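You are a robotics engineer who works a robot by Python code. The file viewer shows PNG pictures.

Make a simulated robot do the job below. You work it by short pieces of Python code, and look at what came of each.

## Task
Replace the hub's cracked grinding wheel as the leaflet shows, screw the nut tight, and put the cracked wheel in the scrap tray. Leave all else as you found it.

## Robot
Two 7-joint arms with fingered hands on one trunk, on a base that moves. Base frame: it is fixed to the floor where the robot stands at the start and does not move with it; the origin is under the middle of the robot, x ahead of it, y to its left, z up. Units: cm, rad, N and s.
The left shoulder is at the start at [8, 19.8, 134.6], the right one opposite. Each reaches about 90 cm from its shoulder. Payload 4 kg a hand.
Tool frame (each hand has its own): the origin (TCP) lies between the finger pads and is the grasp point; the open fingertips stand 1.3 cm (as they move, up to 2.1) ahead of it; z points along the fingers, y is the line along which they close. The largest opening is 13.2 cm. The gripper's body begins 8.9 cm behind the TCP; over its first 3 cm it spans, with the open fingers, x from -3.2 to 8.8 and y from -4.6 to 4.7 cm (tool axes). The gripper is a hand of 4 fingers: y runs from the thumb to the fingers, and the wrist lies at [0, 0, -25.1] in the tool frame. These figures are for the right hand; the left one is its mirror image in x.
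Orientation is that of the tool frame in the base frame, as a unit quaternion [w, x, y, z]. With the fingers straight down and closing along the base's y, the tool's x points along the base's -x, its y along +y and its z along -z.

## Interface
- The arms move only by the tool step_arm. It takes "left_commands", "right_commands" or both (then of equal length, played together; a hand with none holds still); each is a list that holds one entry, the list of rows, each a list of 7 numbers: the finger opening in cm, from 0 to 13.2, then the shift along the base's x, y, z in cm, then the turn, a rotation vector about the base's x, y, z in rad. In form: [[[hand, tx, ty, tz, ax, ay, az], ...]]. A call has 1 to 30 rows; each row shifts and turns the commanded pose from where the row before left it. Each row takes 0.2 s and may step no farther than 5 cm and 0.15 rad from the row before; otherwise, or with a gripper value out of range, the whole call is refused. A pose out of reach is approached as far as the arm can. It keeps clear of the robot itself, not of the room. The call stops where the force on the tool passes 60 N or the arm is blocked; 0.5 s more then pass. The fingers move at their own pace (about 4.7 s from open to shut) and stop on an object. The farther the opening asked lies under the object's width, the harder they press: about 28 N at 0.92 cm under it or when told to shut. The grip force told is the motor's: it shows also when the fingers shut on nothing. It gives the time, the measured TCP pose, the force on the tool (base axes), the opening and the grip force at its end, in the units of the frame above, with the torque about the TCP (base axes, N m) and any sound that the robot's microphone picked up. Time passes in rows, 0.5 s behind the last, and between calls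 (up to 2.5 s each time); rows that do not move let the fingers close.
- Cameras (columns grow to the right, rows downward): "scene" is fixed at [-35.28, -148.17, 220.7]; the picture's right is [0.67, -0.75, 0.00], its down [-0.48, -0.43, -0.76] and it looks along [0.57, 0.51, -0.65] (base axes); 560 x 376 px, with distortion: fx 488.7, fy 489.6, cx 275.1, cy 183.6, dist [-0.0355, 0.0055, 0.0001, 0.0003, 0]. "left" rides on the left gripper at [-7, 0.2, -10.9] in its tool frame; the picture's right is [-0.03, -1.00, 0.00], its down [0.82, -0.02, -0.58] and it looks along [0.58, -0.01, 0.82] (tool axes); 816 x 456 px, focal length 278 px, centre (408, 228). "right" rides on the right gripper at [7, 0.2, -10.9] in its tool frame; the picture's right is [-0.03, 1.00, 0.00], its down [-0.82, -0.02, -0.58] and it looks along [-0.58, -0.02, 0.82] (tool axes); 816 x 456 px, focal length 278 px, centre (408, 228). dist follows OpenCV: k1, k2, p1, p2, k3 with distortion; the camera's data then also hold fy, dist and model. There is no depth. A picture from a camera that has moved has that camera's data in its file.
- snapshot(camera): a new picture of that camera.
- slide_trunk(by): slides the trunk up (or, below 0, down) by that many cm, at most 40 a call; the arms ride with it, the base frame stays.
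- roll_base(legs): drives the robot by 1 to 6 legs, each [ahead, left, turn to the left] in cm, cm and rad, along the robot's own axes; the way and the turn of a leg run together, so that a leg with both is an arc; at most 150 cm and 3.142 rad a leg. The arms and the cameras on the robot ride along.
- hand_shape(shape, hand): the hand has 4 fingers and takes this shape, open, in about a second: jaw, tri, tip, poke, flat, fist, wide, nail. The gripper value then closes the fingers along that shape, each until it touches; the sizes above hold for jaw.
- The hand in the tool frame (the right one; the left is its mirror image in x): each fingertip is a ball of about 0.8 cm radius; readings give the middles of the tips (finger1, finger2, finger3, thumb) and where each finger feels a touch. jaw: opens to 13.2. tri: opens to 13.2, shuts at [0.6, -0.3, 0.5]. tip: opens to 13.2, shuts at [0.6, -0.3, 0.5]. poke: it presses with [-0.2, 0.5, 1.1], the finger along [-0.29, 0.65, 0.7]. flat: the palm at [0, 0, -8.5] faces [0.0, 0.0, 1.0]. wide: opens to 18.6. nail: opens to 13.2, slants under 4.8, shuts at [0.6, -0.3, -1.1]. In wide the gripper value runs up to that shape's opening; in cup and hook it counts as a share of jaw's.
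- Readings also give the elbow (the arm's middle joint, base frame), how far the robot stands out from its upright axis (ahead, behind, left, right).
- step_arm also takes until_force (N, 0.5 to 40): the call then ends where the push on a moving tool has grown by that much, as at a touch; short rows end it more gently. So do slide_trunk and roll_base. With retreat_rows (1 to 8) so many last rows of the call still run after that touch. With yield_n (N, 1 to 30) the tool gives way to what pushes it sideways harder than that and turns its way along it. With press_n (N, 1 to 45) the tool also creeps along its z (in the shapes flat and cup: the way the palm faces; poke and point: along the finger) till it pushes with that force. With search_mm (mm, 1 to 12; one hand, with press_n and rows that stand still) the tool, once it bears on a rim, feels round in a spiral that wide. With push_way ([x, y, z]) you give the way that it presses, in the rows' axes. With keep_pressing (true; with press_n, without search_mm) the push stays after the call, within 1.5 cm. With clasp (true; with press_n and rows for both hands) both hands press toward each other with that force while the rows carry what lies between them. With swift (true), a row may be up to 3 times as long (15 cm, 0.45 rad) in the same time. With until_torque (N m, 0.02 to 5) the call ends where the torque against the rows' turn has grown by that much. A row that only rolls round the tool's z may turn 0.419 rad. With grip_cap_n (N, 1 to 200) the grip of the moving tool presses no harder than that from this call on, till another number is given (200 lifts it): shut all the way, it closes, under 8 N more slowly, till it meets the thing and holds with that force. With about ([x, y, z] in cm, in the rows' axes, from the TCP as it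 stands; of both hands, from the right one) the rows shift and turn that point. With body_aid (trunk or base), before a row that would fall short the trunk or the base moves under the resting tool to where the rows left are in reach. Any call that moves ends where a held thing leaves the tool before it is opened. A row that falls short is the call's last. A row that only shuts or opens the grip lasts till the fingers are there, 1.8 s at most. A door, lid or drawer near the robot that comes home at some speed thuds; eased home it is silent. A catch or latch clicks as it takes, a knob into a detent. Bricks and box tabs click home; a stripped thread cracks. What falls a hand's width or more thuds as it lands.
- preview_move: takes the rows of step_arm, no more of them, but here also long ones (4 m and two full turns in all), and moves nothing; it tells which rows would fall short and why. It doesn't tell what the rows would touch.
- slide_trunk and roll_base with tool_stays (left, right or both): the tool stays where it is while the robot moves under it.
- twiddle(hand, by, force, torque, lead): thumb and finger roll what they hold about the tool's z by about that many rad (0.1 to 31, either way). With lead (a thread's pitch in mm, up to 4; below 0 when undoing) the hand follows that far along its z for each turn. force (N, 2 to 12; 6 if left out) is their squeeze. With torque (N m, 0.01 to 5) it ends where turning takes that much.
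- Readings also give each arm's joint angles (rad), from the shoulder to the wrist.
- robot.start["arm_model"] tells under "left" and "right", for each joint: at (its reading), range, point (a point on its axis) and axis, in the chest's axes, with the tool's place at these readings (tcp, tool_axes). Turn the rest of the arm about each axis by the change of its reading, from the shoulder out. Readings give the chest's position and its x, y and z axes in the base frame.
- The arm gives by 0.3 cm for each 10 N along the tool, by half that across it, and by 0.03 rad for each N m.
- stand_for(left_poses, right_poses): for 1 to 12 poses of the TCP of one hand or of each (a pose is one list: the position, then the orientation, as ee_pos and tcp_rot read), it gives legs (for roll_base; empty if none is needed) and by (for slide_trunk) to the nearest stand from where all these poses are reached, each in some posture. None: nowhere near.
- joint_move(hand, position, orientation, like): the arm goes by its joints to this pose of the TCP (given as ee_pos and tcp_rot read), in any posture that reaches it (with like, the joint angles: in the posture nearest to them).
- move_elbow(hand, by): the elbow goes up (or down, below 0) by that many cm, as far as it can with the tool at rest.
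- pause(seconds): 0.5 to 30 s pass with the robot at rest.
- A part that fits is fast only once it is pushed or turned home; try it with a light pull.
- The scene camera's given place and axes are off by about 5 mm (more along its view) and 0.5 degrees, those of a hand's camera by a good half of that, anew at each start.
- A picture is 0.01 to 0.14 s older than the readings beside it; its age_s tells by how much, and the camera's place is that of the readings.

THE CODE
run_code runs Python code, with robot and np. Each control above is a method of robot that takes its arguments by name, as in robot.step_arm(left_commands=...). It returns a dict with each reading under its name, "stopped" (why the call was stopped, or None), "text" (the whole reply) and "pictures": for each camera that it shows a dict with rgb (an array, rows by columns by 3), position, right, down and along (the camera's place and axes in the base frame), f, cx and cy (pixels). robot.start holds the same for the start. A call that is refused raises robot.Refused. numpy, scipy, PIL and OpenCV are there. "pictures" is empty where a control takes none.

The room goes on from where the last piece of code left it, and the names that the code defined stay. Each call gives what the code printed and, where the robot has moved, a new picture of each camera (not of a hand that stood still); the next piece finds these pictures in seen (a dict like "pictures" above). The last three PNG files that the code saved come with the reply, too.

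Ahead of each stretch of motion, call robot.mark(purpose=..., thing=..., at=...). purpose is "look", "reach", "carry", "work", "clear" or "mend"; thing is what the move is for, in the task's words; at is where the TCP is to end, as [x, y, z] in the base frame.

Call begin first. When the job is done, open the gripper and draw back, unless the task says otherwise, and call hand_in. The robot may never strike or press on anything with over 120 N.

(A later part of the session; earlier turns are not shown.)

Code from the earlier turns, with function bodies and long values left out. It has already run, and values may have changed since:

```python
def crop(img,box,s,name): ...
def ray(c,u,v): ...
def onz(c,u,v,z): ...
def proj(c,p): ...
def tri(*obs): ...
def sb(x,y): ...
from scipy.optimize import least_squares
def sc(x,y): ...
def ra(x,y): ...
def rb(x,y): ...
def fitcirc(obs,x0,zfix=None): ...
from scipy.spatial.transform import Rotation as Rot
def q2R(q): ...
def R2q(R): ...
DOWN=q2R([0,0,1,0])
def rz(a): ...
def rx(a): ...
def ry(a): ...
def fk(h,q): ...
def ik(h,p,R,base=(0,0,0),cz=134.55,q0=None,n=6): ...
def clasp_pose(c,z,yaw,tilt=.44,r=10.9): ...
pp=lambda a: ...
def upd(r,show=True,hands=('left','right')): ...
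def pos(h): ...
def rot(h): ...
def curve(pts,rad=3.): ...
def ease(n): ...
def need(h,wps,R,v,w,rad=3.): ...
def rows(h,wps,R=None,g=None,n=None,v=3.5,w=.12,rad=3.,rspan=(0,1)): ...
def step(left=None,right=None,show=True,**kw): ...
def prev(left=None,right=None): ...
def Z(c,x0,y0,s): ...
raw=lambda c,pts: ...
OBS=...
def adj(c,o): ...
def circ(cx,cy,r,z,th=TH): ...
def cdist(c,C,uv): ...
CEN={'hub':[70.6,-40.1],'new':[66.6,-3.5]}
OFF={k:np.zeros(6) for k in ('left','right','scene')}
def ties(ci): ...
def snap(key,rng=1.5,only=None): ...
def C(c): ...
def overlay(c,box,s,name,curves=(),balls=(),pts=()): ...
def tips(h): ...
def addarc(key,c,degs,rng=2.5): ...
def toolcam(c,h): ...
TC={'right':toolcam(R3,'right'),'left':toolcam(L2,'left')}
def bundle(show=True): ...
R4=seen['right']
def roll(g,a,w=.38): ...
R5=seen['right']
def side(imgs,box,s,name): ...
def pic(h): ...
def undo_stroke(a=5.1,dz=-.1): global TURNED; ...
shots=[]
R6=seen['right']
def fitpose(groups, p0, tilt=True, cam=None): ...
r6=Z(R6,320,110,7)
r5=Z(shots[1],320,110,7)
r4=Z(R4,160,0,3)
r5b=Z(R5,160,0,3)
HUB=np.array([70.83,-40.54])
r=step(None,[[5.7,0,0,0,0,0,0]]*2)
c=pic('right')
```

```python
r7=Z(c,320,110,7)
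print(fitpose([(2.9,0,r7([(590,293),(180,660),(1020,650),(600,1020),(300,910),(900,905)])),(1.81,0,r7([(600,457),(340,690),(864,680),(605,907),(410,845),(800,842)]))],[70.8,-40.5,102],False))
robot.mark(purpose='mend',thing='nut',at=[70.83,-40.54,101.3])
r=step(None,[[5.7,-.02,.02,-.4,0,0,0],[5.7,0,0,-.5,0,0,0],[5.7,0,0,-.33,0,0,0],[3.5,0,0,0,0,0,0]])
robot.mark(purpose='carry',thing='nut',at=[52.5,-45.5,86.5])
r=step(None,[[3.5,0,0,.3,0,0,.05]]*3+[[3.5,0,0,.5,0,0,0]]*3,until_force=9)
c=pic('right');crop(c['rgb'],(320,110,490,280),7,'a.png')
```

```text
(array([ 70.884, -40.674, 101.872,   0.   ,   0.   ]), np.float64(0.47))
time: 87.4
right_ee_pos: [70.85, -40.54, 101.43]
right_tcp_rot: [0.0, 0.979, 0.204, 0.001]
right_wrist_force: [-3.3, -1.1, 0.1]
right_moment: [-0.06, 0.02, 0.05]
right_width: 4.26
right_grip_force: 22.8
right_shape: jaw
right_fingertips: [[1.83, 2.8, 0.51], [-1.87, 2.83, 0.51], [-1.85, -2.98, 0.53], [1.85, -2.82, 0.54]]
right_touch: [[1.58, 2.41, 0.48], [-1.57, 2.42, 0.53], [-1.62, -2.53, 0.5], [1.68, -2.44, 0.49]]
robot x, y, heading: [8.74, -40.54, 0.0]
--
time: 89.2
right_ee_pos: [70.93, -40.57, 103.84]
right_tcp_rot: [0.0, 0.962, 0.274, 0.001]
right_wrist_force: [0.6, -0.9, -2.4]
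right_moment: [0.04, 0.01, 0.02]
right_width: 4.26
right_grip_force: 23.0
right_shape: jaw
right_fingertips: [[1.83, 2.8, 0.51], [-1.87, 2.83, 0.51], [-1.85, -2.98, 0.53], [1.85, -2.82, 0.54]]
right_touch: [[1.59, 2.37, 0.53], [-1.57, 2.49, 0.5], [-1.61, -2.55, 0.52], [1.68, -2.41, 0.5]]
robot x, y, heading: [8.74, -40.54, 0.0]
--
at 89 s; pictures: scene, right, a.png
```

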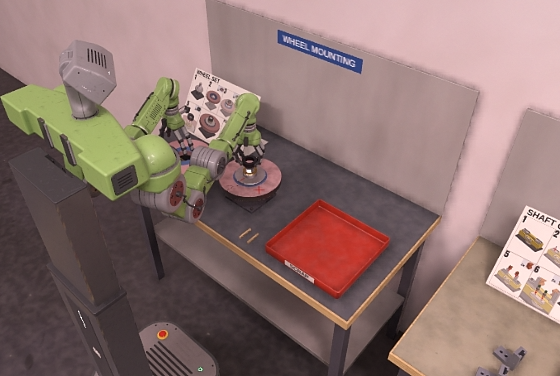

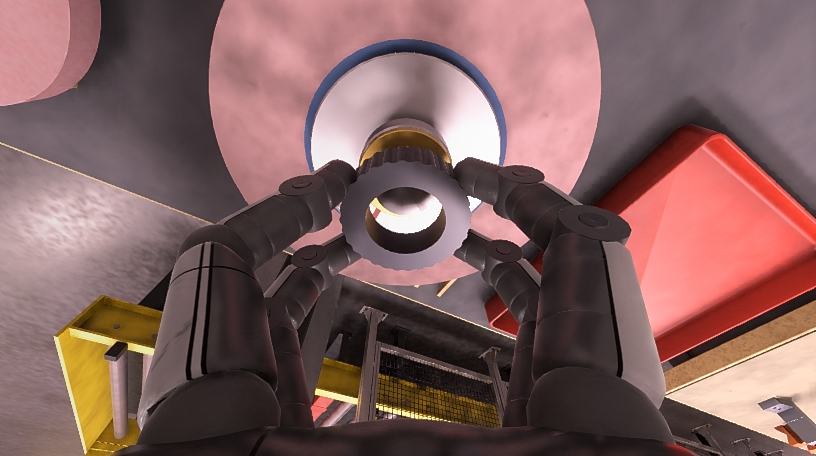

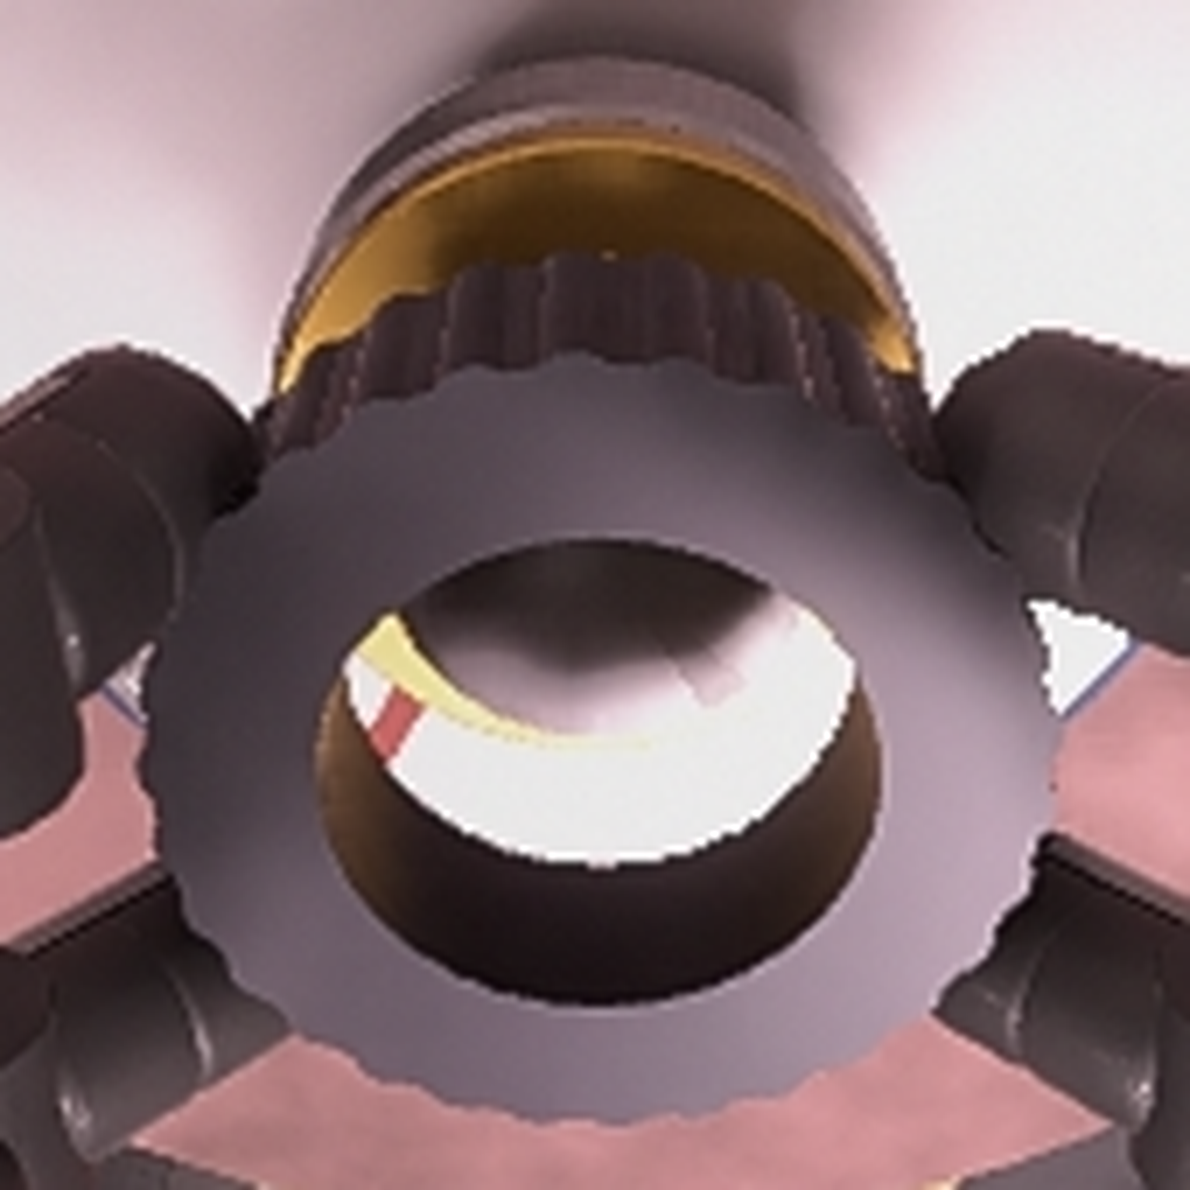

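```python
def yaw_of(h):
    m=(rot(h)*DOWN.inv()).as_matrix();return float(np.arctan2(m[1,0],m[0,0]))
def with_yaw(rs,a,k=None):
    k=k or len(rs);w=np.ones(k);w[0]=w[-1]=.6;w=w/w.sum()*a
    for i in range(k): rs[i][6]+=float(w[i])
    return rs
NUTP=np.array([52.2,-44.0]);TZ=85.15
y=yaw_of('right')%(2*np.pi);print(y)
Rr=with_yaw(rows('right',[[66,-41.5,105],[NUTP[0]-.6,NUTP[1],104],[*NUTP,87.6]],n=30,rad=6),-y,26)
print(np.abs(np.array(Rr)).max(0));p=prev(None,Rr)
if 'every row' in p['text']:
    robot.mark(purpose='carry',thing='nut',at=[*map(float,NUTP),86.45])
    r=step(None,Rr)
    if not r['stopped']:
        r=step(None,[[3.5,0,0,-.3,0,0,0]]*2+[[3.5,0,0,-.15,0,0,0]]*6,until_force=3)
```

```text
3.696544599672677
[3.5        1.23871494 0.2272045  1.25773242 0.         0.
 0.14668828]
every row is in reach
right fingertips at the last pose, as now bent (base frame): [[50.3, -41.2, 87.0], [53.9, -41.1, 87.0], [53.9, -46.8, 87.0], [50.2, -46.8, 87.0]]
time: 95.6
right_ee_pos: [52.03, -43.96, 87.52]
right_tcp_rot: [-0.003, -0.002, 1.0, -0.001]
right_wrist_force: [0.2, 0.2, -2.8]
right_moment: [0.02, -0.02, 0.02]
right_width: 4.26
right_grip_force: 22.7
right_shape: jaw
right_fingertips: [[1.83, 2.8, 0.51], [-1.87, 2.83, 0.51], [-1.8, -2.84, 0.36], [1.85, -2.82, 0.54]]
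right_touch: [[1.59, 2.37, 0.54], [-1.64, 2.31, 0.47], [-1.56, -2.39, 0.41], [1.67, -2.39, 0.55]]
robot x, y, heading: [8.74, -40.54, 0.0]
--
time: 97.8
right_ee_pos: [52.05, -43.9, 86.47]
right_tcp_rot: [-0.003, -0.003, 1.0, -0.001]
right_wrist_force: [0.6, -0.3, -1.8]
right_moment: [0.05, -0.03, -0.01]
right_width: 4.26
right_grip_force: 22.7
right_shape: jaw
right_fingertips: [[1.83, 2.8, 0.51], [-1.87, 2.83, 0.51], [-1.84, -2.92, 0.56], [1.99, -2.94, 0.5]]
right_touch: [[1.67, 2.38, 0.45], [-1.71, 2.35, 0.51], [-1.61, -2.48, 0.55], [1.71, -2.46, 0.47]]
robot x, y, heading: [8.74, -40.54, 0.0]
stopped in row 8 (right hand): the force on the tool changed by as much as was asked; the commanded pose now lies on the row's line, as far along as the tool got
--
at 98 s; pictures: scene, right
```

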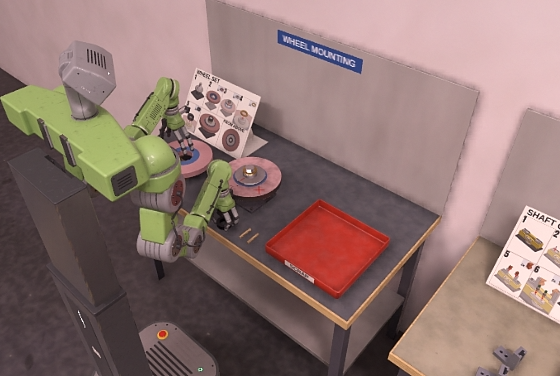

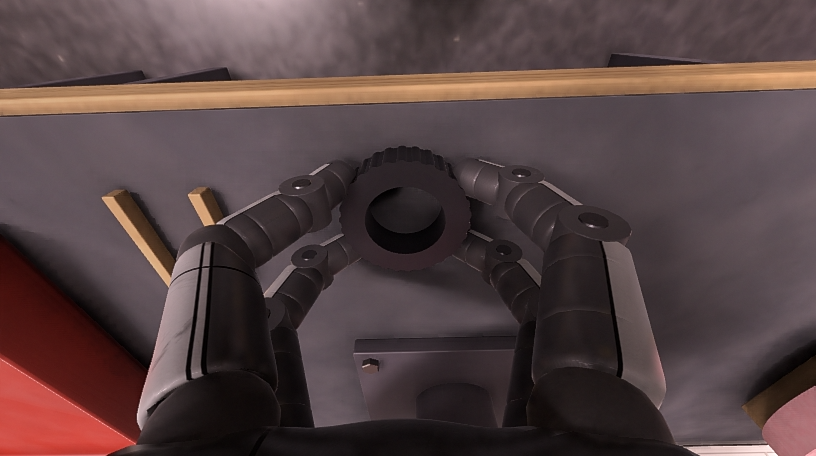

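```python
R8=seen['right'];R8['cam']='right';NUTPOSE=pos('right').copy()
robot.mark(purpose='clear',thing='nut',at=[52,-44,86.5])
step(None,[[6.6,0,0,0,0,0,0]],show=False)
robot.mark(purpose='reach',thing='washer',at=[*map(float,HUB),99.6])
Rr=rows('right',[[51.9,-44,104],[*HUB,104.5],[*HUB,102.6]],DOWN,g=6.6,rad=5,v=3.2)
p=prev(None,Rr)
r=step(None,Rr)
R9=pic('right');crop(R9['rgb'],(320,100,490,270),7,'a.png')
```

```text
every row is in reach
right fingertips at the last pose, as now bent (base frame): [[69.0, -36.4, 102.0], [72.6, -36.3, 102.0], [72.6, -44.6, 101.9], [69.0, -44.6, 101.9]]
time: 103.4
right_ee_pos: [70.95, -40.46, 102.36]
right_tcp_rot: [-0.002, -0.002, 1.0, -0.001]
right_wrist_force: [-0.9, -0.3, 0.1]
right_moment: [-0.01, 0.03, 0.0]
right_width: 6.61
right_grip_force: 0.0
right_shape: jaw
right_fingertips: [[1.78, 4.08, 0.56], [-1.81, 4.07, 0.64], [-1.85, -3.99, 0.55], [1.78, -4.07, 0.48]]
robot x, y, heading: [8.74, -40.55, 0.0]
--
at 103 s; pictures: scene, right, a.png
```

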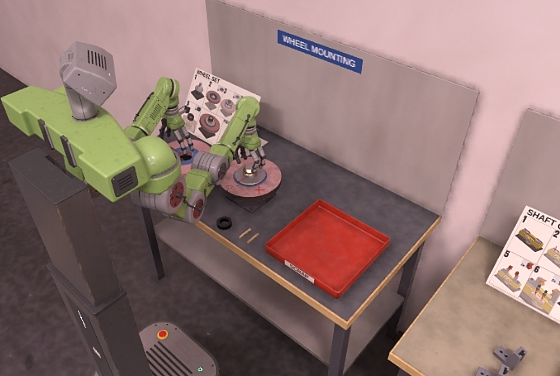

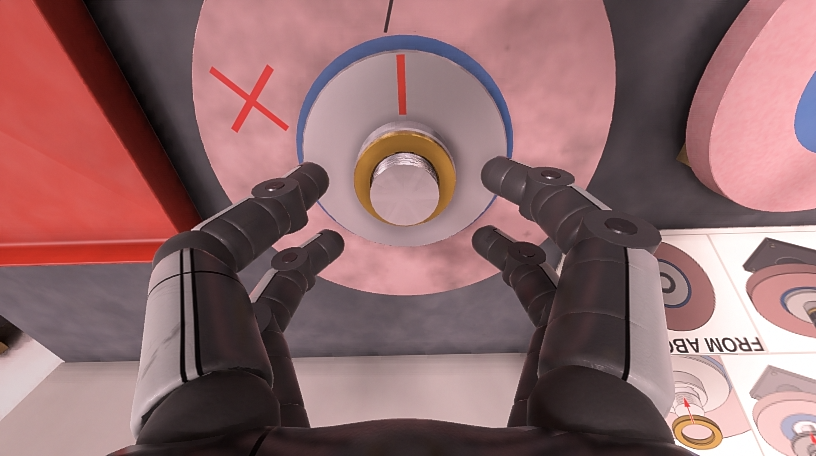

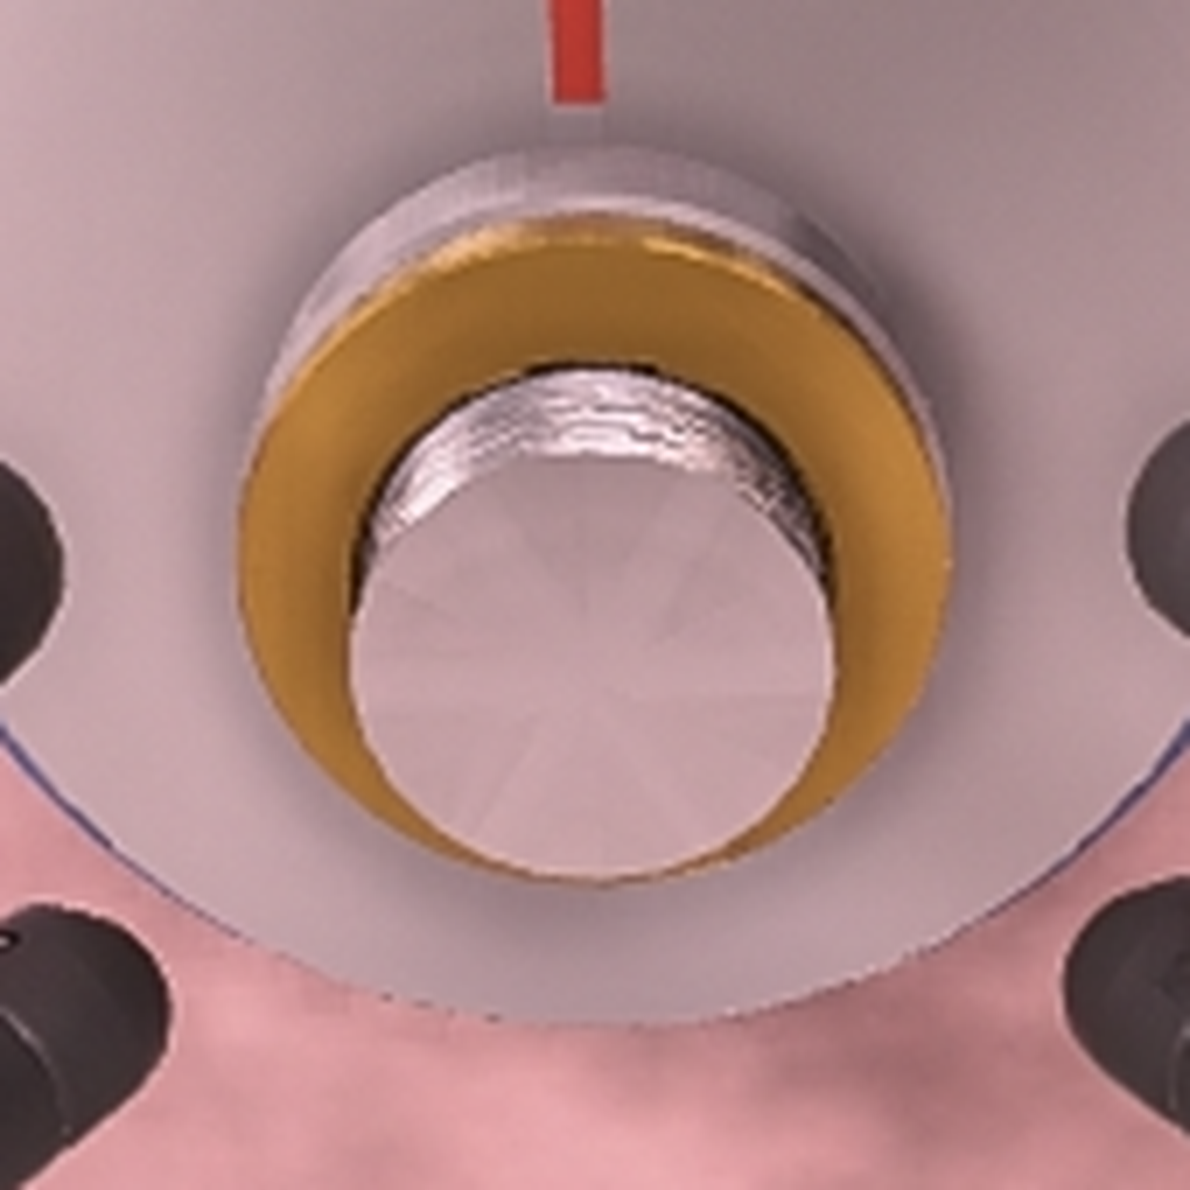

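```python
r9=Z(R9,320,100,7)
print('washer',fitpose([(2.74,0,r9([(595,238),(237,565),(953,560),(595,886),(330,775),(860,775)]))],[70.8,-40.5,99.3],False))
print('spindle',fitpose([(1.7,0,r9([(595,452),(350,670),(836,665),(595,878),(420,820),(765,820)]))],[70.8,-40.5,100.7],False))
print('mark',onz(C(R9),400.7,55,96.95),onz(C(R9),402.3,114,96.95),R9['position'])
robot.mark(purpose='reach',thing='flange',at=[*map(float,HUB),98.45])
d=np.r_[HUB,98.45]-(pos('right')+np.r_[HUB,102.5])/2
Rr=rows('right',[pos('right')+d],None,g=5.8,n=5)
r=step(None,Rr,until_force=5)
```

```text
washer (array([ 70.536, -40.433,  99.457,   0.   ,   0.   ]), np.float64(0.25))
spindle (array([ 70.403, -40.433, 101.101,   0.   ,   0.   ]), np.float64(0.22))
mark [ 64.69192698 -40.45564297  96.95      ] [ 67.46792547 -40.47776701  96.95      ] [ 63.86 -40.3  113.26]
time: 105.4
right_ee_pos: [70.76, -40.61, 98.59]
right_tcp_rot: [0.0, -0.002, 1.0, 0.0]
right_wrist_force: [0.8, 1.1, 1.2]
right_moment: [0.0, 0.0, 0.01]
right_width: 5.77
right_grip_force: 0.1
right_shape: jaw
right_fingertips: [[1.75, 3.71, 0.5], [-1.78, 3.7, 0.52], [-1.85, -3.64, 0.54], [1.85, -3.73, 0.48]]
right_touch: [-, -, [-1.85, -3.69, 1.47], -]
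robot x, y, heading: [8.74, -40.54, 0.0]
--
at 105 s; pictures: scene, right
```

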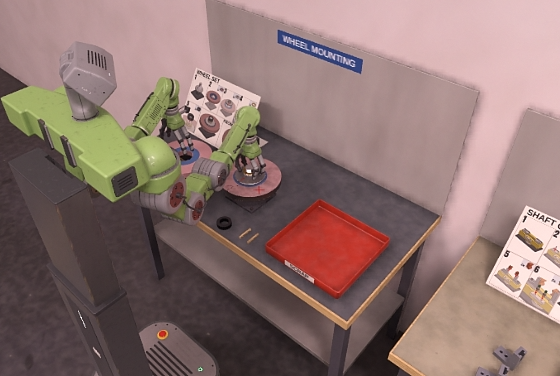

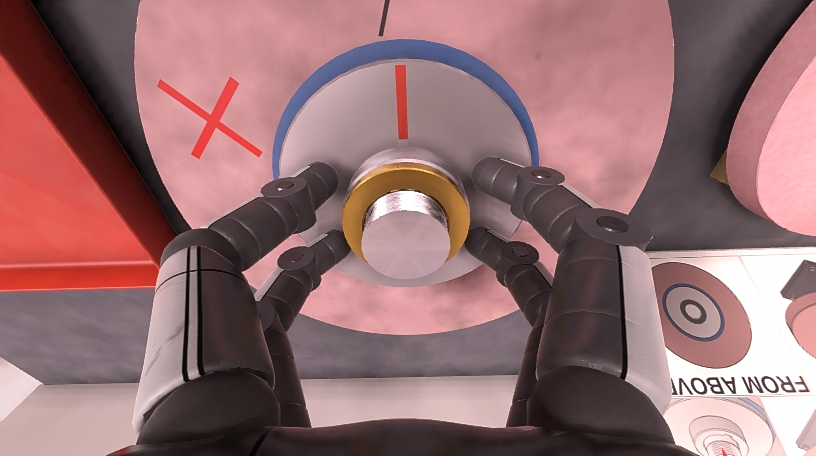

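```python
R10=seen['right'];R10['cam']='right'
r=step(None,[[5.0,0,.05,.1,0,0,0]]+[[3.0,0,0,0,0,0,0]]*3)
R11=pic('right');crop(R11['rgb'],(320,120,490,290),7,'a.png')
```

```text
time: 106.9
right_ee_pos: [70.76, -40.57, 98.54]
right_tcp_rot: [-0.002, -0.004, 1.0, 0.001]
right_wrist_force: [0.3, 1.0, -1.5]
right_mean force: [0.36, 0.19, -0.17]
right_moment: [0.02, -0.02, 0.07]
right_width: 4.48
right_grip_force: 27.9
right_shape: jaw
right_fingertips: [[1.82, 2.86, 0.39], [-1.77, 2.78, 0.44], [-1.85, -2.85, 0.42], [1.9, -2.79, 0.35]]
right_touch: [[1.67, 2.43, 0.46], [-1.59, 2.41, 0.41], [-1.61, -2.39, 0.35], [1.59, -2.4, 0.38]]
robot x, y, heading: [8.74, -40.54, 0.0]
--
at 107 s; pictures: scene, right, a.png
```

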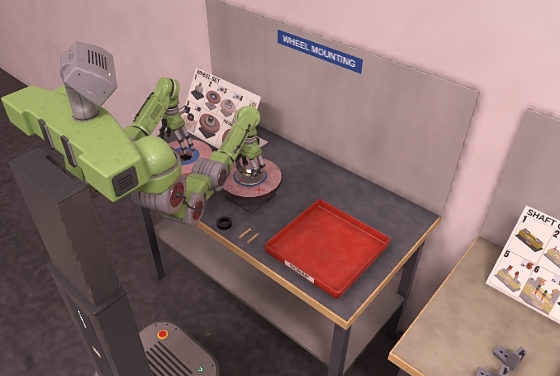

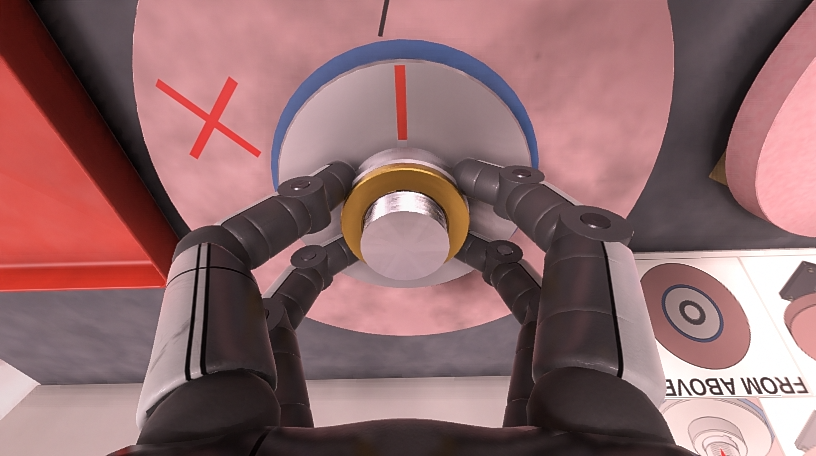

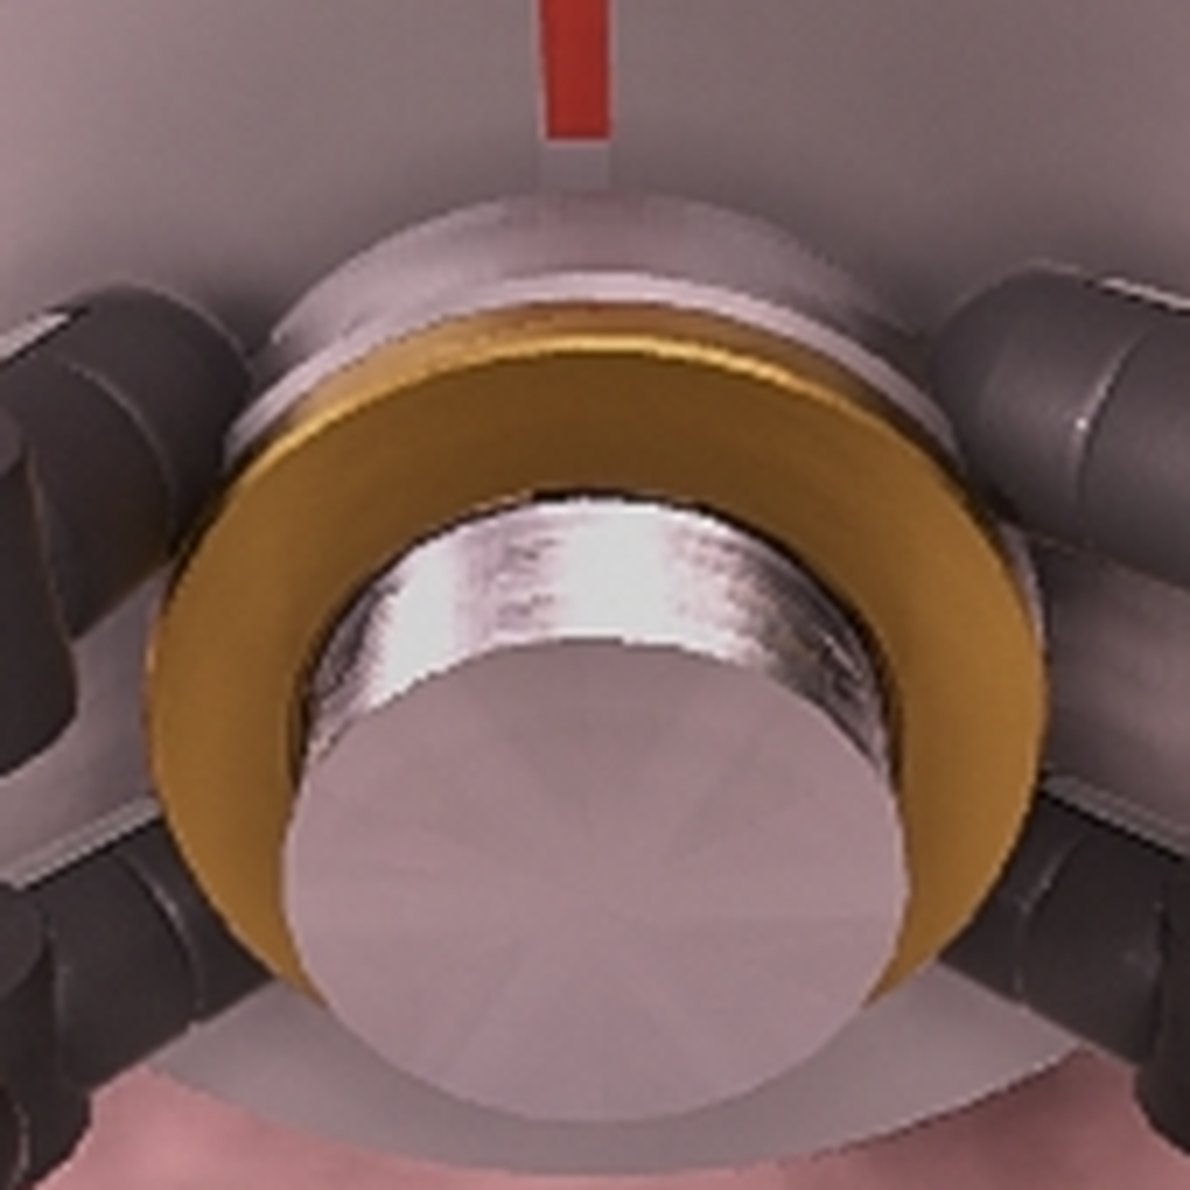

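```python
FLHUB=pos('right').copy();FLROT=rot('right')
robot.mark(purpose='carry',thing='flange',at=[56,-23,87.6])
r=step(None,[[3.0,0,0,.2,0,0,0]]*3+[[3.0,0,0,.45,0,0,0]]*13,until_force=20)
R12=pic('right');crop(R12['rgb'],(320,120,490,290),7,'a.png')
```

```text
time: 111.4
right_ee_pos: [70.8, -40.59, 104.89]
right_tcp_rot: [-0.002, -0.002, 1.0, 0.0]
right_wrist_force: [-0.9, 0.5, -10.0]
right_moment: [0.0, 0.0, 0.03]
right_width: 4.48
right_grip_force: 28.2
right_shape: jaw
right_fingertips: [[1.82, 2.86, 0.39], [-1.78, 2.72, 0.45], [-1.85, -2.85, 0.42], [1.9, -2.79, 0.35]]
right_touch: [[1.55, 2.36, 0.36], [-1.67, 2.33, 0.45], [-1.51, -2.47, 0.45], [1.63, -2.42, 0.42]]
robot x, y, heading: [8.74, -40.54, 0.0]
--
at 111 s; pictures: scene, right, a.png
```

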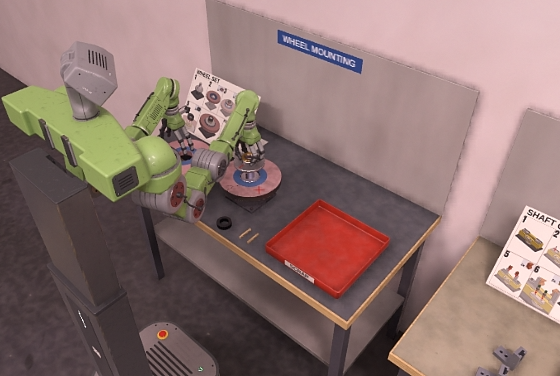

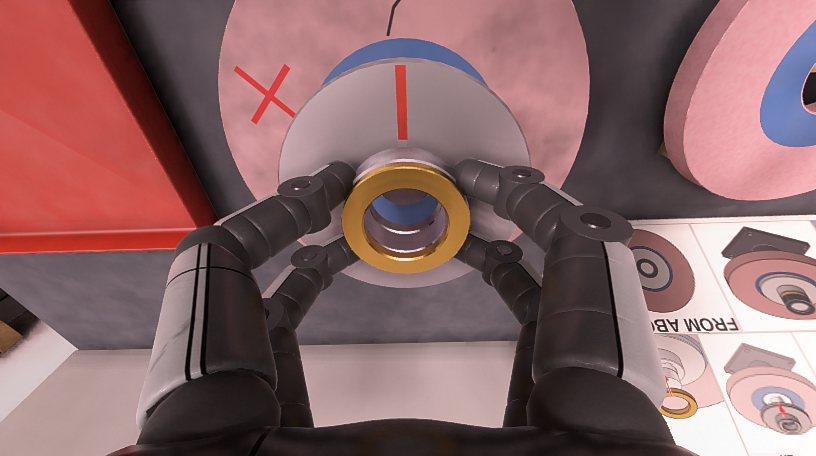

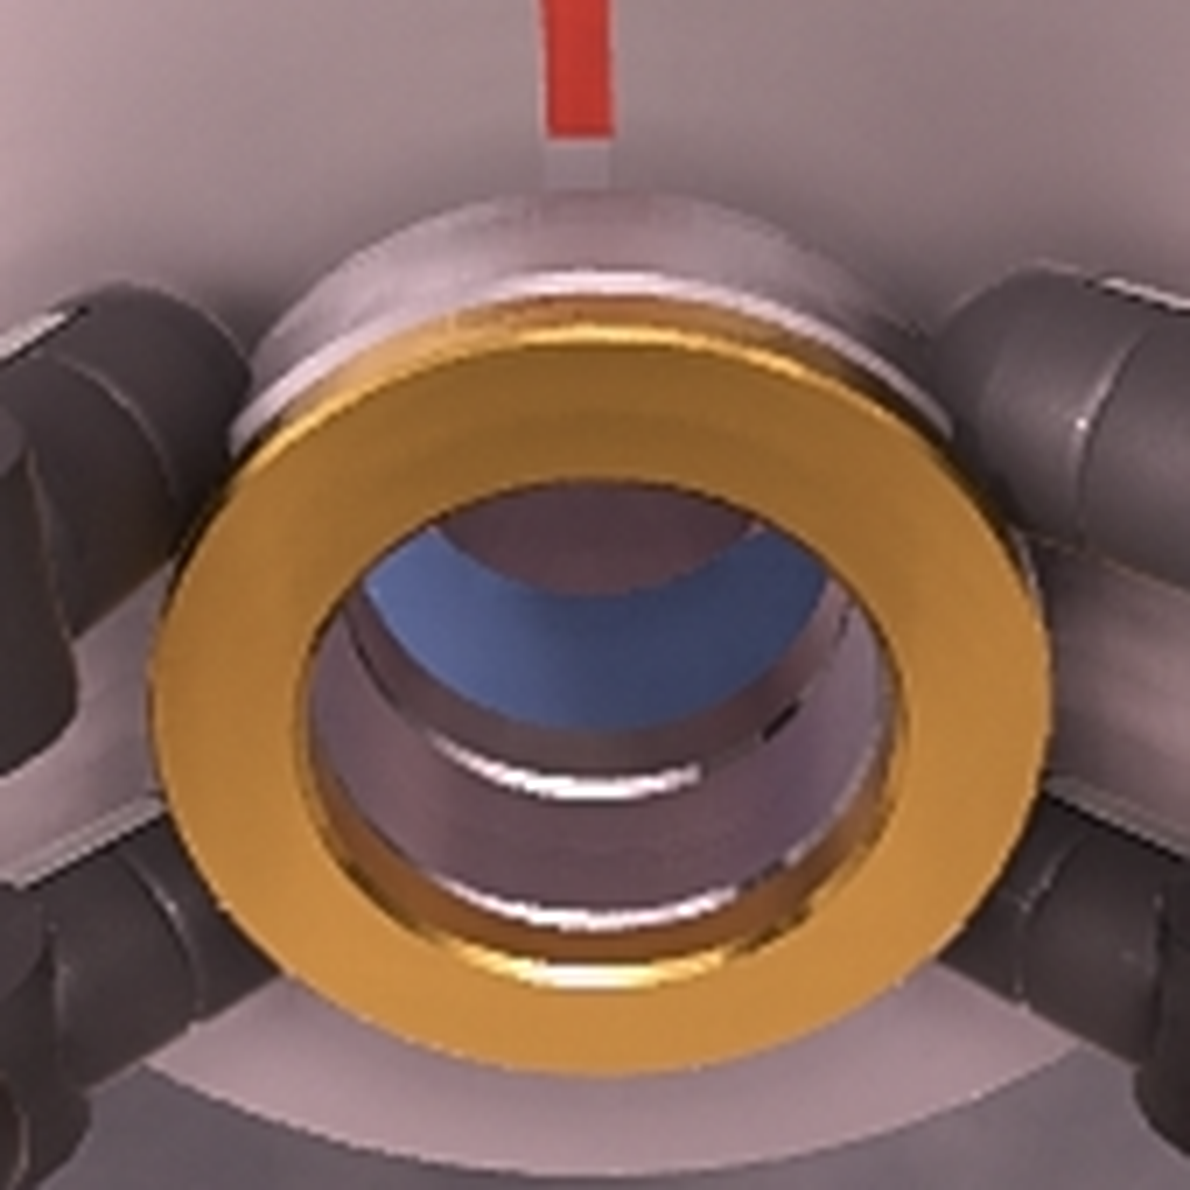

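```python
FLP=np.array([54.4,-26.6])
Rr=rows('right',[[FLP[0]-.2,FLP[1]+.1,105.2],[*FLP,88.6]],None,rad=5,v=2.4)
p=prev(None,Rr)
if 'every row' in p['text']:
    robot.mark(purpose='carry',thing='flange',at=[*map(float,FLP),87.5])
    r=step(None,Rr)
    if not r['stopped']:
        r=step(None,[[3.0,0,0,-.3,0,0,0]]*2+[[3.0,0,0,-.15,0,0,0]]*8,until_force=8)
```

```text
every row is in reach
right fingertips at the last pose, as now bent (base frame): [[52.5, -23.7, 88.3], [56.1, -23.8, 88.3], [56.2, -29.3, 88.3], [52.5, -29.3, 88.3]]
time: 115.7
right_ee_pos: [54.33, -26.49, 88.79]
right_tcp_rot: [0.001, -0.001, 1.0, 0.001]
right_wrist_force: [0.3, 0.4, -10.1]
right_moment: [0.02, -0.03, 0.0]
right_width: 4.48
right_grip_force: 28.1
right_shape: jaw
right_fingertips: [[1.82, 2.86, 0.39], [-1.78, 2.72, 0.45], [-1.85, -2.85, 0.42], [1.9, -2.79, 0.35]]
right_touch: [[1.69, 2.38, 0.4], [-1.52, 2.46, 0.4], [-1.61, -2.43, 0.45], [1.6, -2.41, 0.32]]
robot x, y, heading: [8.74, -40.54, 0.0]
--
time: 118.5
right_ee_pos: [54.17, -26.51, 87.28]
right_tcp_rot: [0.001, -0.001, 1.0, 0.0]
right_wrist_force: [0.8, -0.3, -8.2]
right_moment: [-0.05, -0.01, -0.03]
right_width: 4.49
right_grip_force: 27.9
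right_shape: jaw
right_fingertips: [[1.82, 2.86, 0.39], [-1.78, 2.72, 0.45], [-1.85, -2.85, 0.42], [1.9, -2.79, 0.35]]
right_touch: [[1.6, 2.37, 0.42], [-1.53, 2.44, 0.35], [-1.62, -2.35, 0.44], [1.63, -2.45, 0.37]]
robot x, y, heading: [8.74, -40.54, 0.0]
stopped in row 10 (right hand): the force on the tool changed by as much as was asked; the commanded pose now lies on the row's line, as far along as the tool got
--
at 118 s; pictures: scene, right
```

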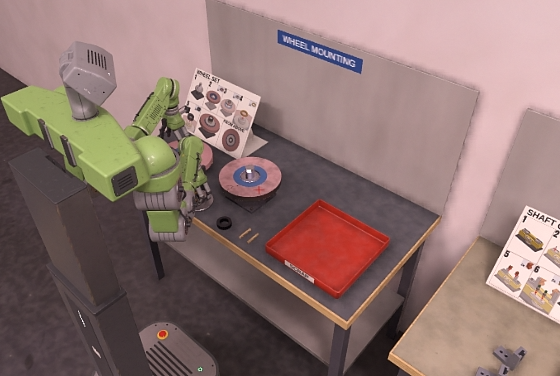

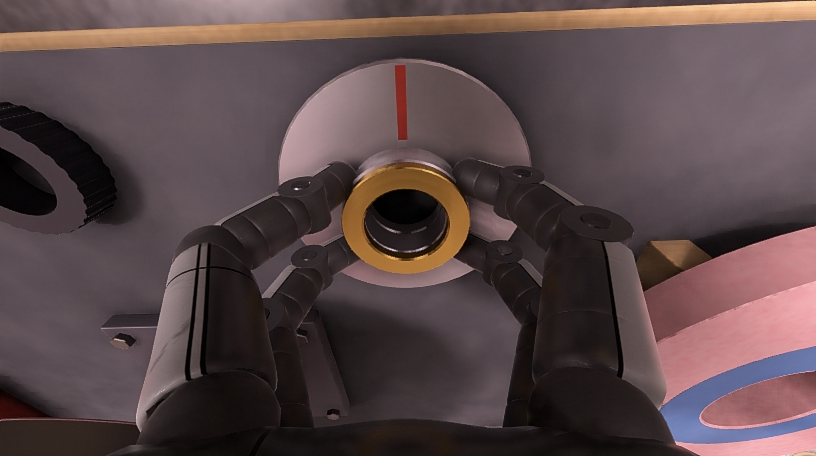

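```python
r=step(None,[[3.0,0,0,-.22,0,0,0]],show=False);print(r['right_wrist_force'],r['right_ee_pos'])
robot.mark(purpose='clear',thing='flange',at=[*map(float,FLP),87.4])
r=step(None,[[8,0,0,0,0,0,0],[8,0,0,.4,0,0,0]])
R13=pic('right')
def onx(h,u,v,x):
    o,d=ray(adj(TC[h],OFF[h]),u,v);return (o+d*(x-o[0])/d[0]).round(2)
for nm,a,b in (('13.2',(603,177),(632,229)),('7.2',(556,176),(622,227)),('4.4',(523,173),(592,221))):
    print(nm,onx('right',*a,2.7),onx('right',*b,2.9))
def clasp2(c,zt,yaw,tilt=.33,half=4.8,rt=13.08):
    r=rt-half*np.cos(tilt)+.5*np.sin(tilt);z=zt+half*np.sin(tilt)+.5*np.cos(tilt)
    return clasp_pose(c,z,yaw,tilt,r)
TRAY=np.array([68.85,-81.7])
def chk(nm,lr,base,cz):
    a=ik('left',*lr[0],base,cz,q0=[0,.6,.3,1,2.5,2.5,-2.4]);b=ik('right',*lr[1],base,cz,q0=[0,.6,.3,1,2.5,2.5,.7]);print(nm,base,cz,a[0],a[1],b[0],b[1])
B0=(8.74,-40.54,0)
chk('hub',clasp2(HUB,94.75,0),B0,135);chk('hubup',clasp2(HUB,104,0),B0,135)
for B in ((12,-76,0),(14,-78,0)):
    for cz in (135,128):
        chk('tray',clasp2(TRAY,86.4,.785),B,cz)
    chk('trayup',clasp2(TRAY,98,.785),B,135)
NEW=np.array(CEN['new'])
for B in ((12,-22,0),(14,-24,0)):
  for cz in (135,128):
    for t in (.785,):
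        chk('new',clasp2(NEW,87,0,t,2.9,11.2),B,cz);chk('newup',clasp2(NEW,102,0,t,2.9,11.2),B,cz);chk('hubup',clasp2(HUB,102,0,t,2.9,11.2),B,cz);chk('hub',clasp2(HUB,92.9,0,t,2.9,11.2),B,cz)
```

```text
[-0.3, -0.6, -4.0] [54.19, -26.5, 87.27]
time: 121.8
right_ee_pos: [54.22, -26.39, 87.51]
right_tcp_rot: [0.002, -0.001, 1.0, 0.001]
right_wrist_force: [-0.3, 0.4, 0.2]
right_moment: [-0.01, -0.04, 0.03]
right_width: 7.9
right_grip_force: 0.0
right_shape: jaw
right_fingertips: [[1.81, 4.8, 0.5], [-1.8, 4.84, 0.47], [-1.78, -4.79, 0.45], [1.84, -4.78, 0.41]]
robot x, y, heading: [8.74, -40.54, 0.0]
--
13.2 [ 2.7   6.91 -1.77] [ 2.9   5.62 -5.11]
7.2 [ 2.7   5.37 -1.59] [ 2.9   5.44 -5.01]
4.4 [ 2.7   4.32 -1.28] [ 2.9   4.86 -4.72]
hub (8.74, -40.54, 0) 135 0.0 [-0.06  0.58  0.3   1.06  2.55  2.44 -2.33] 0.0 [-0.05  0.58  0.29  1.07  2.55  2.44  0.8 ]
hubup (8.74, -40.54, 0) 135 0.0 [-0.06  0.55  0.65  0.88  2.3   2.77 -2.55] 0.0 [-0.05  0.55  0.64  0.89  2.3   2.78  0.58]
tray (12, -76, 0) 135 0.0 [-0.36  0.07  0.24  1.66  2.58  2.06 -1.09] 0.13 [-0.03  1.21 -0.21  0.33  2.78  1.89  0.18]
tray (12, -76, 0) 128 0.0 [-0.36  0.12  0.32  1.75  2.37  2.4  -1.28] 0.0 [-0.03  0.94  0.14  0.57  2.49  2.39 -0.03]
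trayup (12, -76, 0) 135 0.0 [-0.36  0.14  0.41  1.75  2.17  2.67 -1.47] 0.0 [-0.03  0.89  0.35  0.51  2.37  2.56 -0.14]
tray (14, -78, 0) 135 0.0 [-0.32 -0.    0.25  1.75  2.57  2.1  -1.14] 0.0 [-0.07  0.88  0.04  0.61  2.63  2.17  0.11]
tray (14, -78, 0) 128 0.0 [-0.32  0.04  0.33  1.84  2.34  2.46 -1.34] 0.0 [-0.07  0.77  0.31  0.65  2.42  2.51 -0.07]
trayup (14, -78, 0) 135 0.0 [-0.32  0.05  0.46  1.82  2.11  2.75 -1.56] 0.0 [-0.07  0.72  0.55  0.5   2.32  2.63 -0.15]
new (12, -22, 0) 135 0.0 [ 0.5   0.62 -0.    0.99  2.86  2.53 -2.92] 6.37 [-0.33  0.58 -0.21  1.54  2.86  2.17  1.25]
newup (12, -22, 0) 135 0.0 [ 0.5   0.32  1.18  0.21  2.73  2.72 -3.  ] 2.26 [-0.25  0.69 -0.21  1.74  2.86  2.52  1.19]
hubup (12, -22, 0) 135 3.15 [-0.26  0.81 -0.21  1.55  2.86  2.44 -1.95] 0.0 [0.48 0.6  0.63 0.56 2.64 2.86 0.09]
hub (12, -22, 0) 135 5.52 [-0.3   0.73 -0.21  1.46  2.86  2.23 -1.91] 0.0 [0.48 0.73 0.14 0.77 2.86 2.55 0.25]
new (12, -22, 0) 128 0.0 [ 0.5   0.38  0.64  0.7   2.74  2.72 -3.  ] 4.35 [-0.29  0.62 -0.21  1.64  2.86  2.34  1.2 ]
newup (12, -22, 0) 128 0.76 [ 0.5   0.36  1.39  0.03  2.69  2.8  -3.  ] 0.66 [-0.23  0.77 -0.21  1.8   2.86  2.65  1.19]
hubup (12, -22, 0) 128 1.58 [-0.24  0.89 -0.21  1.59  2.86  2.56 -1.96] 0.0 [0.48 0.64 0.99 0.17 2.64 2.86 0.09]
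hub (12, -22, 0) 128 3.66 [-0.27  0.79 -0.21  1.53  2.86  2.39 -1.95] 0.0 [0.48 0.63 0.47 0.68 2.66 2.84 0.1 ]
new (14, -24, 0) 135 0.0 [ 0.55  0.44  0.36  0.77  2.82  2.55 -3.  ] 6.29 [-0.38  0.54 -0.21  1.6   2.86  2.15  1.33]
newup (14, -24, 0) 135 0.59 [ 0.55  0.27  1.35  0.03  2.77  2.64 -3.  ] 2.21 [-0.31  0.65 -0.21  1.81  2.86  2.49  1.26]
hubup (14, -24, 0) 135 2.43 [-0.22  0.74 -0.21  1.65  2.86  2.51 -2.  ] 0.0 [0.46 0.42 0.87 0.51 2.65 2.86 0.11]
hub (14, -24, 0) 135 4.83 [-0.26  0.67 -0.21  1.55  2.86  2.31 -1.97] 0.0 [0.46 0.56 0.26 0.89 2.79 2.66 0.22]
new (14, -24, 0) 128 0.0 [ 0.55  0.28  1.01  0.28  2.82  2.55 -3.  ] 4.3 [-0.34  0.58 -0.21  1.71  2.86  2.32  1.28]
newup (14, -24, 0) 128 1.89 [ 0.55  0.26  1.51  0.03  2.7   2.79 -3.  ] 0.6 [-0.28  0.74 -0.21  1.86  2.86  2.63  1.26]
hubup (14, -24, 0) 128 0.84 [-0.2   0.82 -0.21  1.71  2.86  2.64 -2.  ] 0.0 [0.46 0.47 1.21 0.12 2.65 2.86 0.11]
hub (14, -24, 0) 128 2.95 [-0.23  0.72 -0.21  1.63  2.86  2.47 -2.  ] 0.0 [0.46 0.44 0.72 0.64 2.65 2.86 0.11]
at 122 s; pictures: scene, right
```

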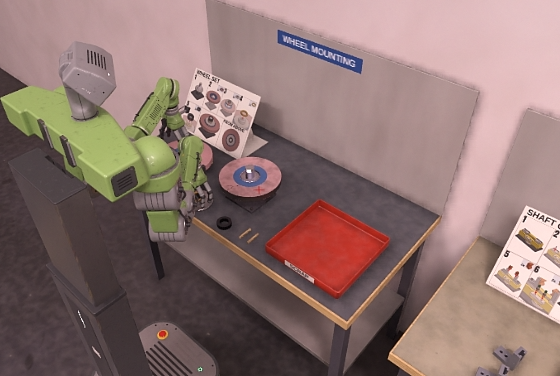

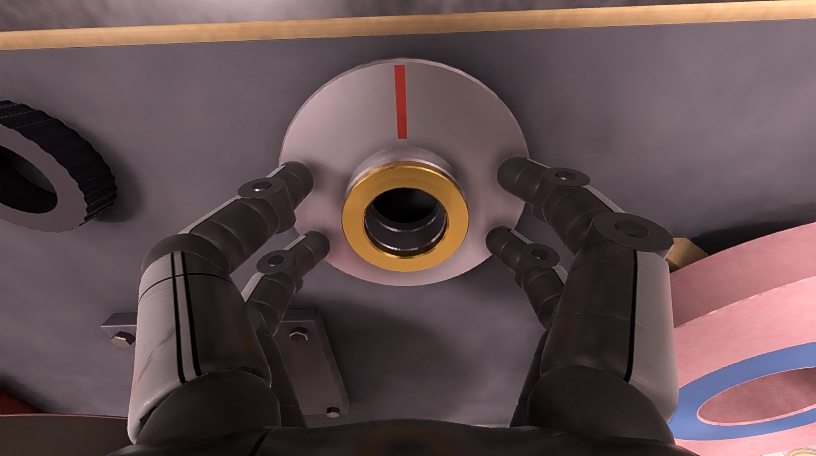

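```python
HUB=np.array([70.78,-40.55])
(lp,lR),(rp,rR)=clasp2(HUB,94.8,0,rt=14.0)
print(lp,rp)
N=22
Rr=rows('right',[[54.2,-26.5,102.5],[59,-47,103],[rp[0],rp[1],102],rp],rR,g=8,n=N,rad=5,rspan=(.2,.85))
Lr=[[8,0,0,0,0,0,0]]*7+rows('left',[[lp[0],lp[1],103],lp],lR,g=8,n=N-7,rad=4,rspan=(0,.8))
print(np.abs(np.array(Rr)).max(0),np.abs(np.array(Lr)).max(0))
p=prev(Lr,Rr)
if 'every row' in p['text']:
    robot.mark(purpose='reach',thing='cracked wheel',at=[float(x) for x in rp])
    r=step(Lr,Rr);print(r['left_joint angles'],r['right_joint angles'],r['chest position'])
    print(tips('left').round(2),tips('right').round(2))
```

```text
[ 70.78       -30.92898173  96.82842771] [ 70.78       -50.17101827  96.82842771]
[8.00000000e+00 2.52010689e+00 2.55121724e+00 2.62088459e+00
 2.65586601e-02 3.47642815e-04 1.07023603e-04] [8.00000000e+00 1.08099173e+00 2.17998139e+00 2.05681647e+00
 3.39582771e-02 4.47202909e-04 1.37673682e-04]
every row is in reach
left fingertips at the last pose, as now bent (base frame): [[72.5, -24.1, 94.0], [68.9, -24.1, 94.0], [69.0, -38.1, 98.8], [72.6, -38.1, 98.8]]
right fingertips at the last pose, as now bent (base frame): [[69.1, -45.6, 97.9], [72.7, -45.6, 97.9], [72.7, -54.6, 94.8], [69.0, -54.6, 94.8]]
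time: 127.4
left_ee_pos: [70.74, -30.95, 96.73]
left_tcp_rot: [-0.001, -0.003, 0.987, -0.161]
left_wrist_force: [-0.4, 0.2, 0.0]
left_moment: [0.0, 0.0, 0.02]
left_width: 8.05
left_grip_force: 0.2
left_shape: jaw
left_fingertips: [[-1.84, 4.8, 0.54], [1.83, 4.8, 0.43], [1.8, -4.82, 0.5], [-1.81, -4.77, 0.6]]
right_ee_pos: [70.95, -50.34, 96.75]
right_tcp_rot: [-0.001, 0.0, 0.986, 0.165]
right_wrist_force: [0.5, 0.6, 0.2]
right_moment: [-0.03, -0.02, 0.01]
right_width: 7.91
right_grip_force: 0.0
right_shape: jaw
right_fingertips: [[1.81, 4.8, 0.5], [-1.8, 4.84, 0.47], [-1.78, -4.79, 0.45], [1.84, -4.78, 0.41]]
robot x, y, heading: [8.74, -40.54, 0.0]
--
[-0.042, 0.37, 0.819, 0.641, 2.66, 2.262, -2.258] [-0.033, 0.379, 0.815, 0.623, 2.674, 2.25, 0.873] [9.52, -40.35, 135.2]
[[ 72.55 -26.56  94.69]
 [ 68.88 -26.55  94.8 ]
 [ 68.97 -35.69  97.79]
 [ 72.58 -35.65  97.67]] [[ 69.14 -45.64  97.84]
 [ 72.75 -45.61  97.88]
 [ 72.73 -54.72  94.76]
 [ 69.11 -54.73  94.81]]
at 127 s; pictures: scene, right, left
```

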